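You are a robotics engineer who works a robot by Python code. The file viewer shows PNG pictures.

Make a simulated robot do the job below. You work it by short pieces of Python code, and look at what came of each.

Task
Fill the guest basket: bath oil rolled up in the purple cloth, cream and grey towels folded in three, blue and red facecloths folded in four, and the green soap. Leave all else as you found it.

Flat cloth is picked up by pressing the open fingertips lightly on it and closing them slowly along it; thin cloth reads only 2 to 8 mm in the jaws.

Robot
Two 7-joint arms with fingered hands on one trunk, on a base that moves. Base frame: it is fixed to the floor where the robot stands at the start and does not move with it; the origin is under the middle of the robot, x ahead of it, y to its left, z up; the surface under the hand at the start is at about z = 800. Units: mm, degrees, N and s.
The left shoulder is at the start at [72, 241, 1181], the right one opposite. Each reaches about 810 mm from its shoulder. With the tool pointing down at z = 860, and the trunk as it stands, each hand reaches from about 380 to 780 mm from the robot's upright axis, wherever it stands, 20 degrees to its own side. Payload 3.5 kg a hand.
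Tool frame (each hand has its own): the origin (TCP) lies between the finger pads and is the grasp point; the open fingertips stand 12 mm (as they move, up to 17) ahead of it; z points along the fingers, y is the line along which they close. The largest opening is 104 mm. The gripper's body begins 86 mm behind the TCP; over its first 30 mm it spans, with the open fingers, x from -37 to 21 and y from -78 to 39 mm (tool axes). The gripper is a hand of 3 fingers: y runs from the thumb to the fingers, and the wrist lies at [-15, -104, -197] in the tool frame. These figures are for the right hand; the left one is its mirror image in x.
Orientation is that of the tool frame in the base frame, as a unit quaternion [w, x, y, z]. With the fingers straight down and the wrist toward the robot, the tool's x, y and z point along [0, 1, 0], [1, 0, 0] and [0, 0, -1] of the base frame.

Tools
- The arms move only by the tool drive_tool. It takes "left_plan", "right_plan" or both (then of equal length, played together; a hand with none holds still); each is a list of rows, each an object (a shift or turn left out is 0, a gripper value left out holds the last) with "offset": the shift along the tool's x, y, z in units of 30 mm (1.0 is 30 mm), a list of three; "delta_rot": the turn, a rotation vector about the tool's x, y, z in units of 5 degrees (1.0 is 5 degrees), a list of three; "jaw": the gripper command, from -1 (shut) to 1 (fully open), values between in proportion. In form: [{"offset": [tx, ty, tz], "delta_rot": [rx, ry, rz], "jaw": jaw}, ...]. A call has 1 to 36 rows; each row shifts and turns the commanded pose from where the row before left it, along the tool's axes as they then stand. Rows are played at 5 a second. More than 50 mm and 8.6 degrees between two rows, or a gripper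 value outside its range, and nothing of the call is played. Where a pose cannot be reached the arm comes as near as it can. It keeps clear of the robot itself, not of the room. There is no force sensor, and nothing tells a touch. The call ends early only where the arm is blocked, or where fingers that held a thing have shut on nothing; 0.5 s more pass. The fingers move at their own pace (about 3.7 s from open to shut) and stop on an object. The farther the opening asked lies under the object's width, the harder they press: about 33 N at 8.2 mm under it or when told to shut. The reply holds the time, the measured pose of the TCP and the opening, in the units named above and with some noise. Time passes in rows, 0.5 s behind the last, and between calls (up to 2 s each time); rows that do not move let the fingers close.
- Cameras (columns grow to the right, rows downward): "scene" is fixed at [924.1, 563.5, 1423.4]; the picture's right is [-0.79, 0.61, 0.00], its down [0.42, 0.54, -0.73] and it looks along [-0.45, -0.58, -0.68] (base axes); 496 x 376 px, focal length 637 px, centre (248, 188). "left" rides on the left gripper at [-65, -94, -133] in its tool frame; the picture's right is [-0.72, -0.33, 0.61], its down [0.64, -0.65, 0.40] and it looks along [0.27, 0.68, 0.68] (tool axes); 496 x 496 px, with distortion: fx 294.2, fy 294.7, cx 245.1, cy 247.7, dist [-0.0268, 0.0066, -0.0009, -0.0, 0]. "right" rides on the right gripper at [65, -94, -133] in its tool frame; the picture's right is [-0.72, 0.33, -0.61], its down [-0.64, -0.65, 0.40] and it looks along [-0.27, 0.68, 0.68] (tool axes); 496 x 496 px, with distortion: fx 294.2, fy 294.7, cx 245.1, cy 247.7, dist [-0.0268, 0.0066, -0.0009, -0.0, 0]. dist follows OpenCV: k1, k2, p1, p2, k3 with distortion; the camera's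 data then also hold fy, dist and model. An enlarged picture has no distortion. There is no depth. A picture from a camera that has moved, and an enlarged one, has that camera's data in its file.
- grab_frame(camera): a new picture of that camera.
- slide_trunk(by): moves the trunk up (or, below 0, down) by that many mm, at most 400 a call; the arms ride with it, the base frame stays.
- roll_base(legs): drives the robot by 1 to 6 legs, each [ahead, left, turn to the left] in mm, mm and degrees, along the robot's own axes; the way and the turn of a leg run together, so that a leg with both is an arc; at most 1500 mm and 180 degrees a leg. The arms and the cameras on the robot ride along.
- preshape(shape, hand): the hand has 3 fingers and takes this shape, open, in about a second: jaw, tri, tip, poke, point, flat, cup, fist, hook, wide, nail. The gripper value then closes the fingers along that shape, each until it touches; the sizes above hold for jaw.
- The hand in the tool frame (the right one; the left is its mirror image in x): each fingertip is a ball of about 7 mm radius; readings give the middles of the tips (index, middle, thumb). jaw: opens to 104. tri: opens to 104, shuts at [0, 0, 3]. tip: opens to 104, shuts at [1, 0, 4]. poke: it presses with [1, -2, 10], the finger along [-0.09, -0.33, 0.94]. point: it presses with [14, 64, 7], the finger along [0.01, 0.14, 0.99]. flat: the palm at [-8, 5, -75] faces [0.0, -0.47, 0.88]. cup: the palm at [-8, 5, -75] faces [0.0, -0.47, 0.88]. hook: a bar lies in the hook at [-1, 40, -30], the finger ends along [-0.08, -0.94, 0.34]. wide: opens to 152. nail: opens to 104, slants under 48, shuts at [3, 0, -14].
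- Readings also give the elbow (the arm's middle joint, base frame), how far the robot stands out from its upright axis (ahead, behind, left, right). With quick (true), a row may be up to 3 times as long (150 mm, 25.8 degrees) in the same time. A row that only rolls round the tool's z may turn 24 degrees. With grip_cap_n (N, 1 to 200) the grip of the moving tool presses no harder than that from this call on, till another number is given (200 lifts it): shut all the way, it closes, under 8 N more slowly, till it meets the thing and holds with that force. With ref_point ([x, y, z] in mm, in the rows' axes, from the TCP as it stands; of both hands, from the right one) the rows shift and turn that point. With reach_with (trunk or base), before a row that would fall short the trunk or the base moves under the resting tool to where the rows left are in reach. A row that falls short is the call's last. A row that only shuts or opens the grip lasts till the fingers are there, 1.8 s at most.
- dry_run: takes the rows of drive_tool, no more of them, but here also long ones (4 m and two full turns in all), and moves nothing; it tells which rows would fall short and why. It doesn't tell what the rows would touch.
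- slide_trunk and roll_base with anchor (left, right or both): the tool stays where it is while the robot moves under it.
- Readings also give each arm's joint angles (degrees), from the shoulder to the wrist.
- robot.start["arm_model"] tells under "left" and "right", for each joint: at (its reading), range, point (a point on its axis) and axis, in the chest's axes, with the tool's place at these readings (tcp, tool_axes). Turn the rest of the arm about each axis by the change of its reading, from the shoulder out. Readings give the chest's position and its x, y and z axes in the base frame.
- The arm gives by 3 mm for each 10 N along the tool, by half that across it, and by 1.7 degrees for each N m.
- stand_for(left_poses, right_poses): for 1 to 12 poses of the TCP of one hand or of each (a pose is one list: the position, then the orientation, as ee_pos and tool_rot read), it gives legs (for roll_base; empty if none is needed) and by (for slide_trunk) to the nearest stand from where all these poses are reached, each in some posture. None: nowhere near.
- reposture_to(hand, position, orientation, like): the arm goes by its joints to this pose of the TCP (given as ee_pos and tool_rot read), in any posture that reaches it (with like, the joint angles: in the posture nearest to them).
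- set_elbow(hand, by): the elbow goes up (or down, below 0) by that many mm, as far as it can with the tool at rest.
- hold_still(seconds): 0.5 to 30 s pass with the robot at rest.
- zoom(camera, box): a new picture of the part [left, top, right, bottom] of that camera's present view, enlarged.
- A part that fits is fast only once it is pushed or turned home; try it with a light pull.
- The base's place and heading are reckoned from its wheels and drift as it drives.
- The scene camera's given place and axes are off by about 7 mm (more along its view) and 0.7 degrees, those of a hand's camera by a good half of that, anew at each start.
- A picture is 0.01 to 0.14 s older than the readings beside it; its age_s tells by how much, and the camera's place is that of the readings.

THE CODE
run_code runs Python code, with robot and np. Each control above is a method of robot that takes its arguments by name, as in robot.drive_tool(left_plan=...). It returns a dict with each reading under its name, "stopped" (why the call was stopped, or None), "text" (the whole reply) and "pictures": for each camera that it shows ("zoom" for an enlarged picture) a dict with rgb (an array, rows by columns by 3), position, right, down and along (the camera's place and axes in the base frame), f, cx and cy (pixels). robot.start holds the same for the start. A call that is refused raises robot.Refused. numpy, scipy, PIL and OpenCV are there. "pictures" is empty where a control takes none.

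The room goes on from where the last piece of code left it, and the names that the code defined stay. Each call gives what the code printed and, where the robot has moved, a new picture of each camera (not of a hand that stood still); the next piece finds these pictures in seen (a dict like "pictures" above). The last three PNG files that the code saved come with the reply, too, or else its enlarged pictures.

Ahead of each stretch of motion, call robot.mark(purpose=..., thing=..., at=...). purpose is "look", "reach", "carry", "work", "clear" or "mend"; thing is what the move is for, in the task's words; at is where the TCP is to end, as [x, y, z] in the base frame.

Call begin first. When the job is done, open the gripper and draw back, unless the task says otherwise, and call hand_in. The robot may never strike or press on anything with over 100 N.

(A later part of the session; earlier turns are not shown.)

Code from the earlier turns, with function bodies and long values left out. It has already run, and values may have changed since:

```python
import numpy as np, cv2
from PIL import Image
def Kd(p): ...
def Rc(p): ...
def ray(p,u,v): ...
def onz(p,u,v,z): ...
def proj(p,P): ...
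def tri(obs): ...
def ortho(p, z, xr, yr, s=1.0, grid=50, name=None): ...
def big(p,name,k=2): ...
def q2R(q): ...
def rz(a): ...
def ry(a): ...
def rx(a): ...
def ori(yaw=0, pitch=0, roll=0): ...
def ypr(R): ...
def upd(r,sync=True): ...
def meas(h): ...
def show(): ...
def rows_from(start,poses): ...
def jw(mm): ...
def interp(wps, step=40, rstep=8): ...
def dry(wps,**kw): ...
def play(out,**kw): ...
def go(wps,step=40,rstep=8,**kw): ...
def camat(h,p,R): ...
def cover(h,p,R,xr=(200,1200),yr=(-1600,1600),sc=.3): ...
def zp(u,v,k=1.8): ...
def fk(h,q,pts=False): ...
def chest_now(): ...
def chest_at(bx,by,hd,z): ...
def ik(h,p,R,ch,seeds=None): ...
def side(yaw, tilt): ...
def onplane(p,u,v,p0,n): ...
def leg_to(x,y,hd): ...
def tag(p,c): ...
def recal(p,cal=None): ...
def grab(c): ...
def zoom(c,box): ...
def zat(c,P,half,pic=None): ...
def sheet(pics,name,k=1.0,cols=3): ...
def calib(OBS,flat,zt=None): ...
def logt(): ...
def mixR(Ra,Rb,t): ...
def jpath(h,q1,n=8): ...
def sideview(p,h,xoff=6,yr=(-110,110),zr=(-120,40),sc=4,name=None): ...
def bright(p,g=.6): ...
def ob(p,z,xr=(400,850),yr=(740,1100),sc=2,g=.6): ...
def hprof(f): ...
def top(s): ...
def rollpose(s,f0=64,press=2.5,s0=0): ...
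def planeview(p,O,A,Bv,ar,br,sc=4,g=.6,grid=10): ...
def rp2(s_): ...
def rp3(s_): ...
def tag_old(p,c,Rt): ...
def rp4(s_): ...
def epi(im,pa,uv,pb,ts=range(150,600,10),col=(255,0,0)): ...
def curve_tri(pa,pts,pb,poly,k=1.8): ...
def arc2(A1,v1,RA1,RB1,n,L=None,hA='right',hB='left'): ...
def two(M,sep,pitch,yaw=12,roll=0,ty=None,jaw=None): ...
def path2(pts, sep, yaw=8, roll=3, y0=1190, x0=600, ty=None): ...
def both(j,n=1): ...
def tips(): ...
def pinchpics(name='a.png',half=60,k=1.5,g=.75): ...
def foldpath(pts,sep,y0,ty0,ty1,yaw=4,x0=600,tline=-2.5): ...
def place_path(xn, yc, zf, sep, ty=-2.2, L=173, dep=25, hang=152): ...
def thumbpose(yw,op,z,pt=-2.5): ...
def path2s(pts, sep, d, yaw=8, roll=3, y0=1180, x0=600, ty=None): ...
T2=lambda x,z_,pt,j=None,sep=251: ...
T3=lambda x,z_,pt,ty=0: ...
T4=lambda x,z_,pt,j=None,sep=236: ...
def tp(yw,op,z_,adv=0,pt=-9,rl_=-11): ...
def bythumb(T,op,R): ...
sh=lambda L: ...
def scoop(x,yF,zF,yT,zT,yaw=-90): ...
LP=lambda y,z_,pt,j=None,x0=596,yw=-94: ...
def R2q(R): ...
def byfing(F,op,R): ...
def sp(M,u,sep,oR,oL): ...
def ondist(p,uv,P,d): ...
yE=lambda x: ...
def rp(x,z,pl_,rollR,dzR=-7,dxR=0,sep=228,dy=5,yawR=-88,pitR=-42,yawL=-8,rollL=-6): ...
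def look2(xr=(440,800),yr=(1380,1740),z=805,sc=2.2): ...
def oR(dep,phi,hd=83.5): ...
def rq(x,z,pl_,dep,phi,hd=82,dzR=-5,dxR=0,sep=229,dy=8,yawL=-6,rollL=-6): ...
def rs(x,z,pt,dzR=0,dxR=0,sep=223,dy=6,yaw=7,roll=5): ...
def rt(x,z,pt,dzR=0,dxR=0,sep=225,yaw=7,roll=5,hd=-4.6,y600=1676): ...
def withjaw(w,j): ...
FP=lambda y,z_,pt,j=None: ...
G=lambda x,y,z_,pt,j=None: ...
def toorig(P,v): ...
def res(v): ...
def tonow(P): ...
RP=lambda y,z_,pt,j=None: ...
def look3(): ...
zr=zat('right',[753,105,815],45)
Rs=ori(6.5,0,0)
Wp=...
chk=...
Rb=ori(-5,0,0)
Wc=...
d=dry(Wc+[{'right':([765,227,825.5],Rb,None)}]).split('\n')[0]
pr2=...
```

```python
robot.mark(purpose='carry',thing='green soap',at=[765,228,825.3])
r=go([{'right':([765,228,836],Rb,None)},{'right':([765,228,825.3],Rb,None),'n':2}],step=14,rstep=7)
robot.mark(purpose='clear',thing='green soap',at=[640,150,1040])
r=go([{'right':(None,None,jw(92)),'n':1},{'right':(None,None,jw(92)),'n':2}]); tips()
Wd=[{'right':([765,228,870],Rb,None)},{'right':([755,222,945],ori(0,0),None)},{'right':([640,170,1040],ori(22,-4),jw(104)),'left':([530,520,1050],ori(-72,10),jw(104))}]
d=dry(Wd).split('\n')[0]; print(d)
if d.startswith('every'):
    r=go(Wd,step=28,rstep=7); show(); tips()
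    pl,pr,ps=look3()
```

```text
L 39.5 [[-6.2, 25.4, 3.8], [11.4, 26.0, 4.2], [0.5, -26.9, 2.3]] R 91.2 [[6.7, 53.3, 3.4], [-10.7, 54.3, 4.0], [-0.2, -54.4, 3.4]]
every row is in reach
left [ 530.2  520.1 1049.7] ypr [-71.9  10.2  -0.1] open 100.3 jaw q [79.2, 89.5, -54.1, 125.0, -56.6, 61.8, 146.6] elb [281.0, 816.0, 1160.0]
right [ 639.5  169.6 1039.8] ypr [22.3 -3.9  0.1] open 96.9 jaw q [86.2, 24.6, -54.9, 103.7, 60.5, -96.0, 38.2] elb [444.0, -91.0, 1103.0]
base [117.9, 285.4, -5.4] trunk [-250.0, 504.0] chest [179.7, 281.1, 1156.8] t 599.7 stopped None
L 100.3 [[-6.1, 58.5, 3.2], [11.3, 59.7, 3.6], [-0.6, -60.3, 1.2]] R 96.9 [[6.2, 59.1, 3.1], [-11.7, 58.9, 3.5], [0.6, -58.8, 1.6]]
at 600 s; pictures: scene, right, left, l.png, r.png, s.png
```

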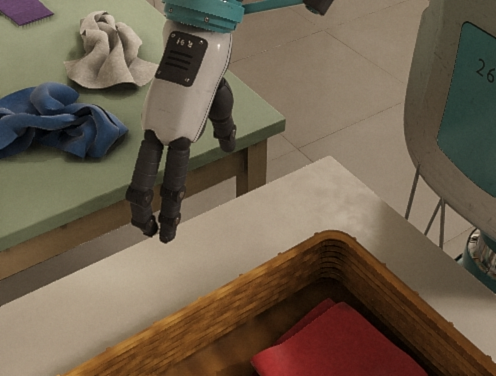

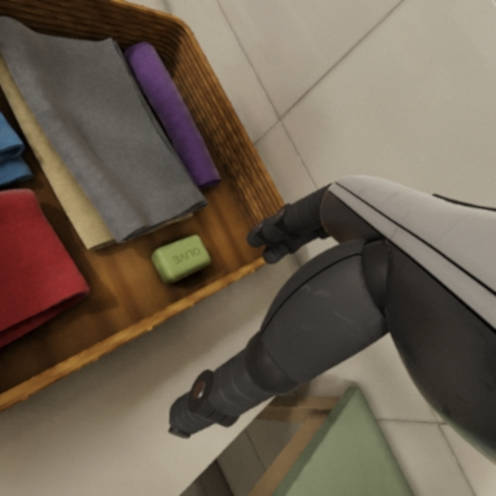

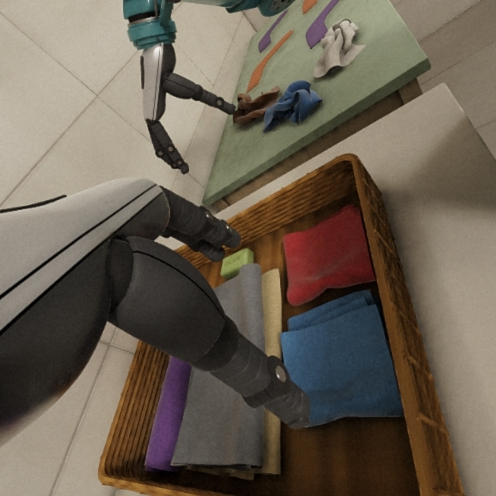

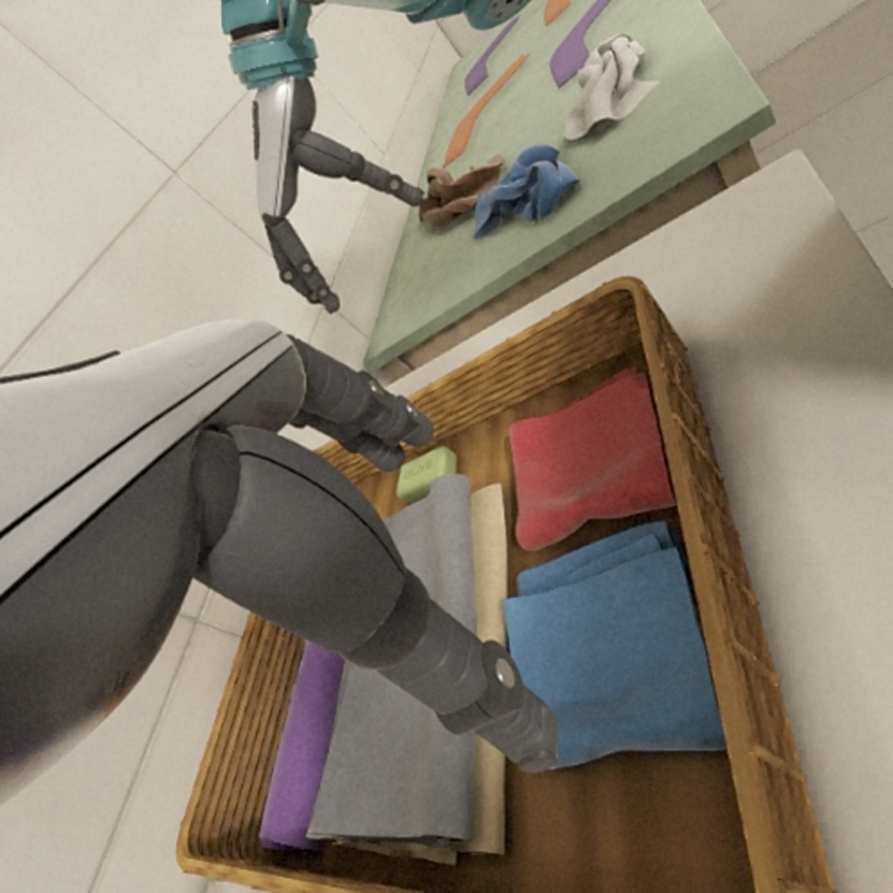

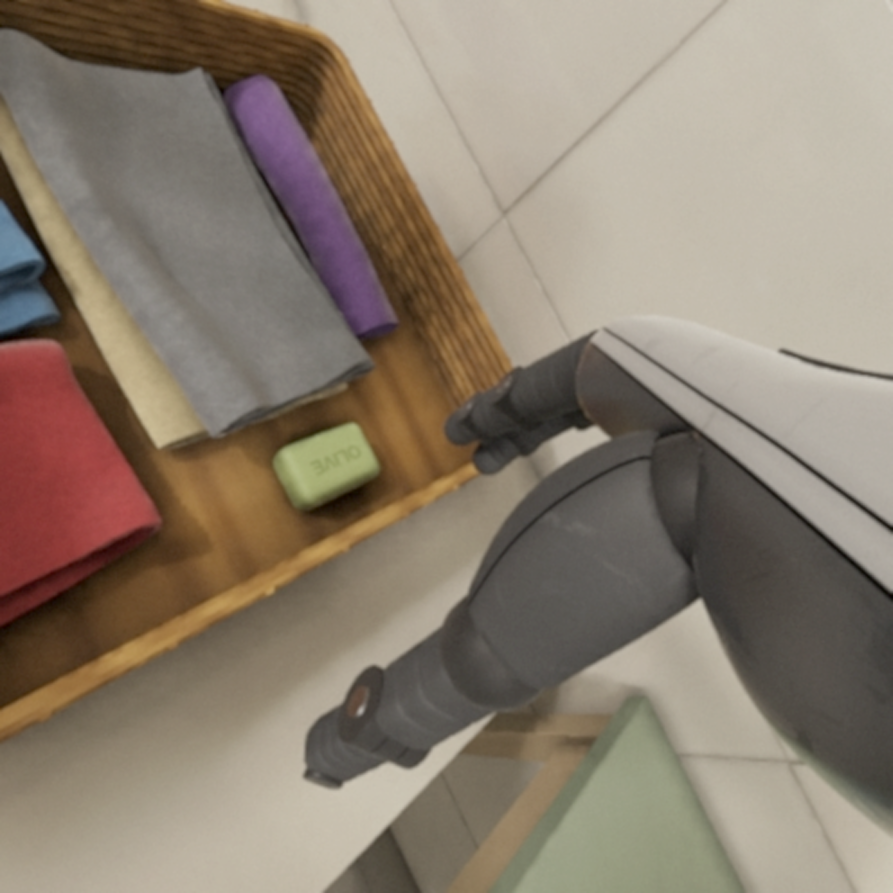

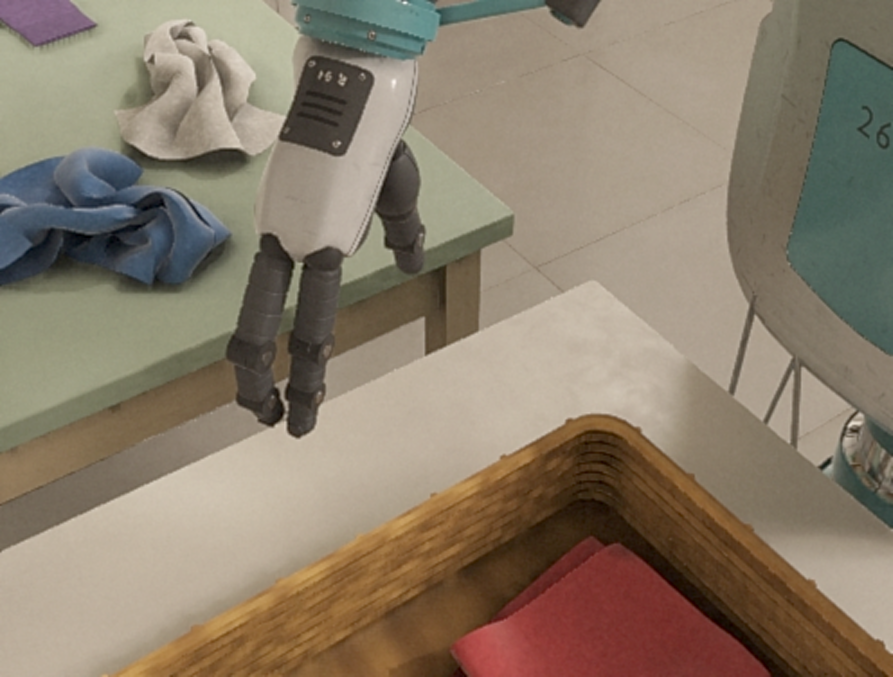

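```python
s0=robot.start['pictures']['scene']['rgb']; s1=grab('scene')['rgb']
Image.fromarray(np.hstack([bright(s0,.7),bright(s1,.7)])).resize((1488,564)).save('a.png')
zr=zoom('right',[0,0,290,290]); Image.fromarray(cv2.resize(bright(zr,.65),None,fx=1.8,fy=1.8,interpolation=cv2.INTER_CUBIC)).save('b.png')
zl=zoom('left',[130,190,440,496]); Image.fromarray(cv2.resize(bright(zl,.65),None,fx=1.8,fy=1.8,interpolation=cv2.INTER_CUBIC)).save('c.png')
```

```text
at 604 s; pictures: a.png, b.png, c.png
```

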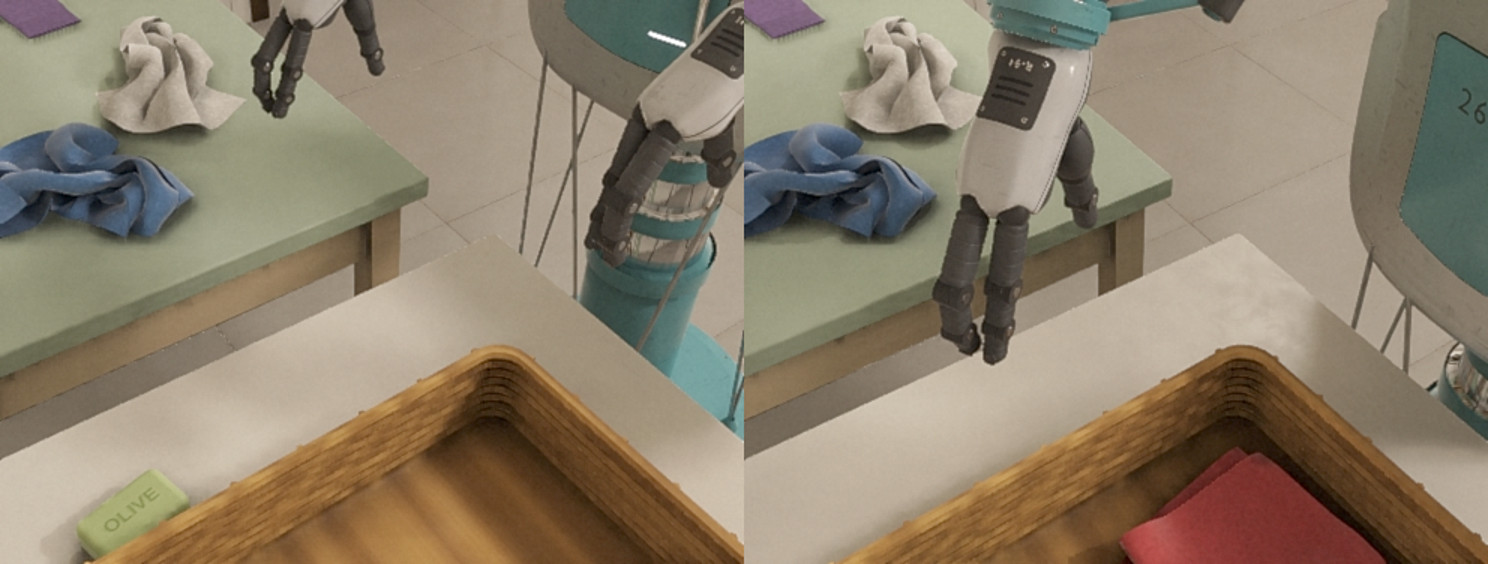

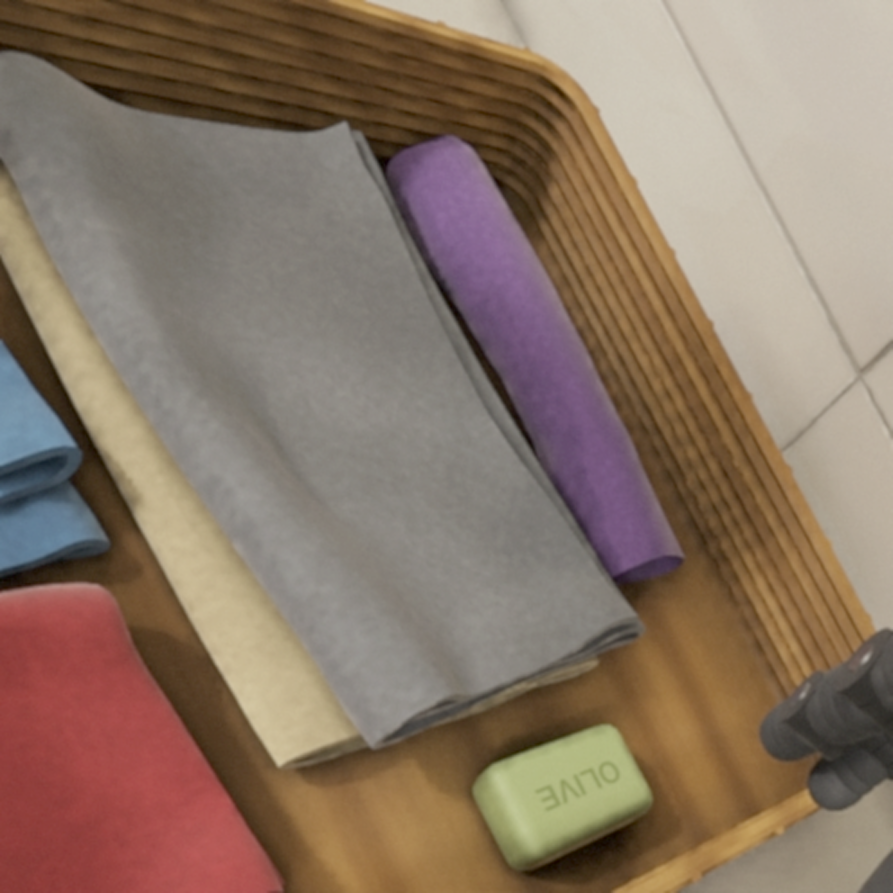

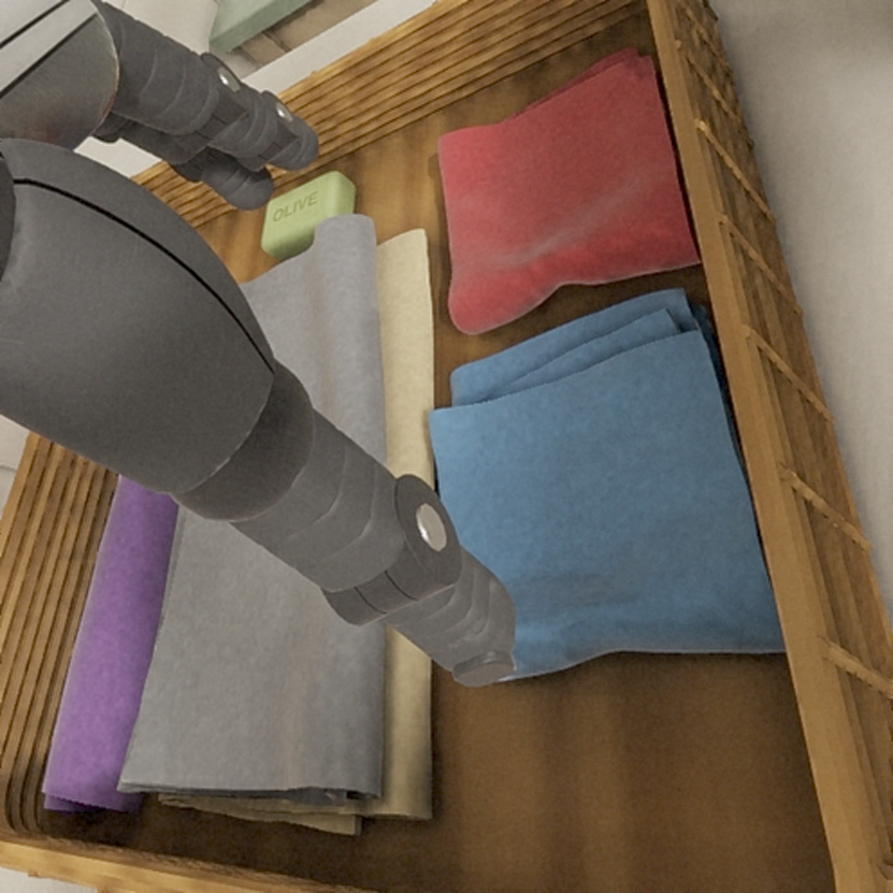

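Request:
hand_in()

```text
Handed in.
```

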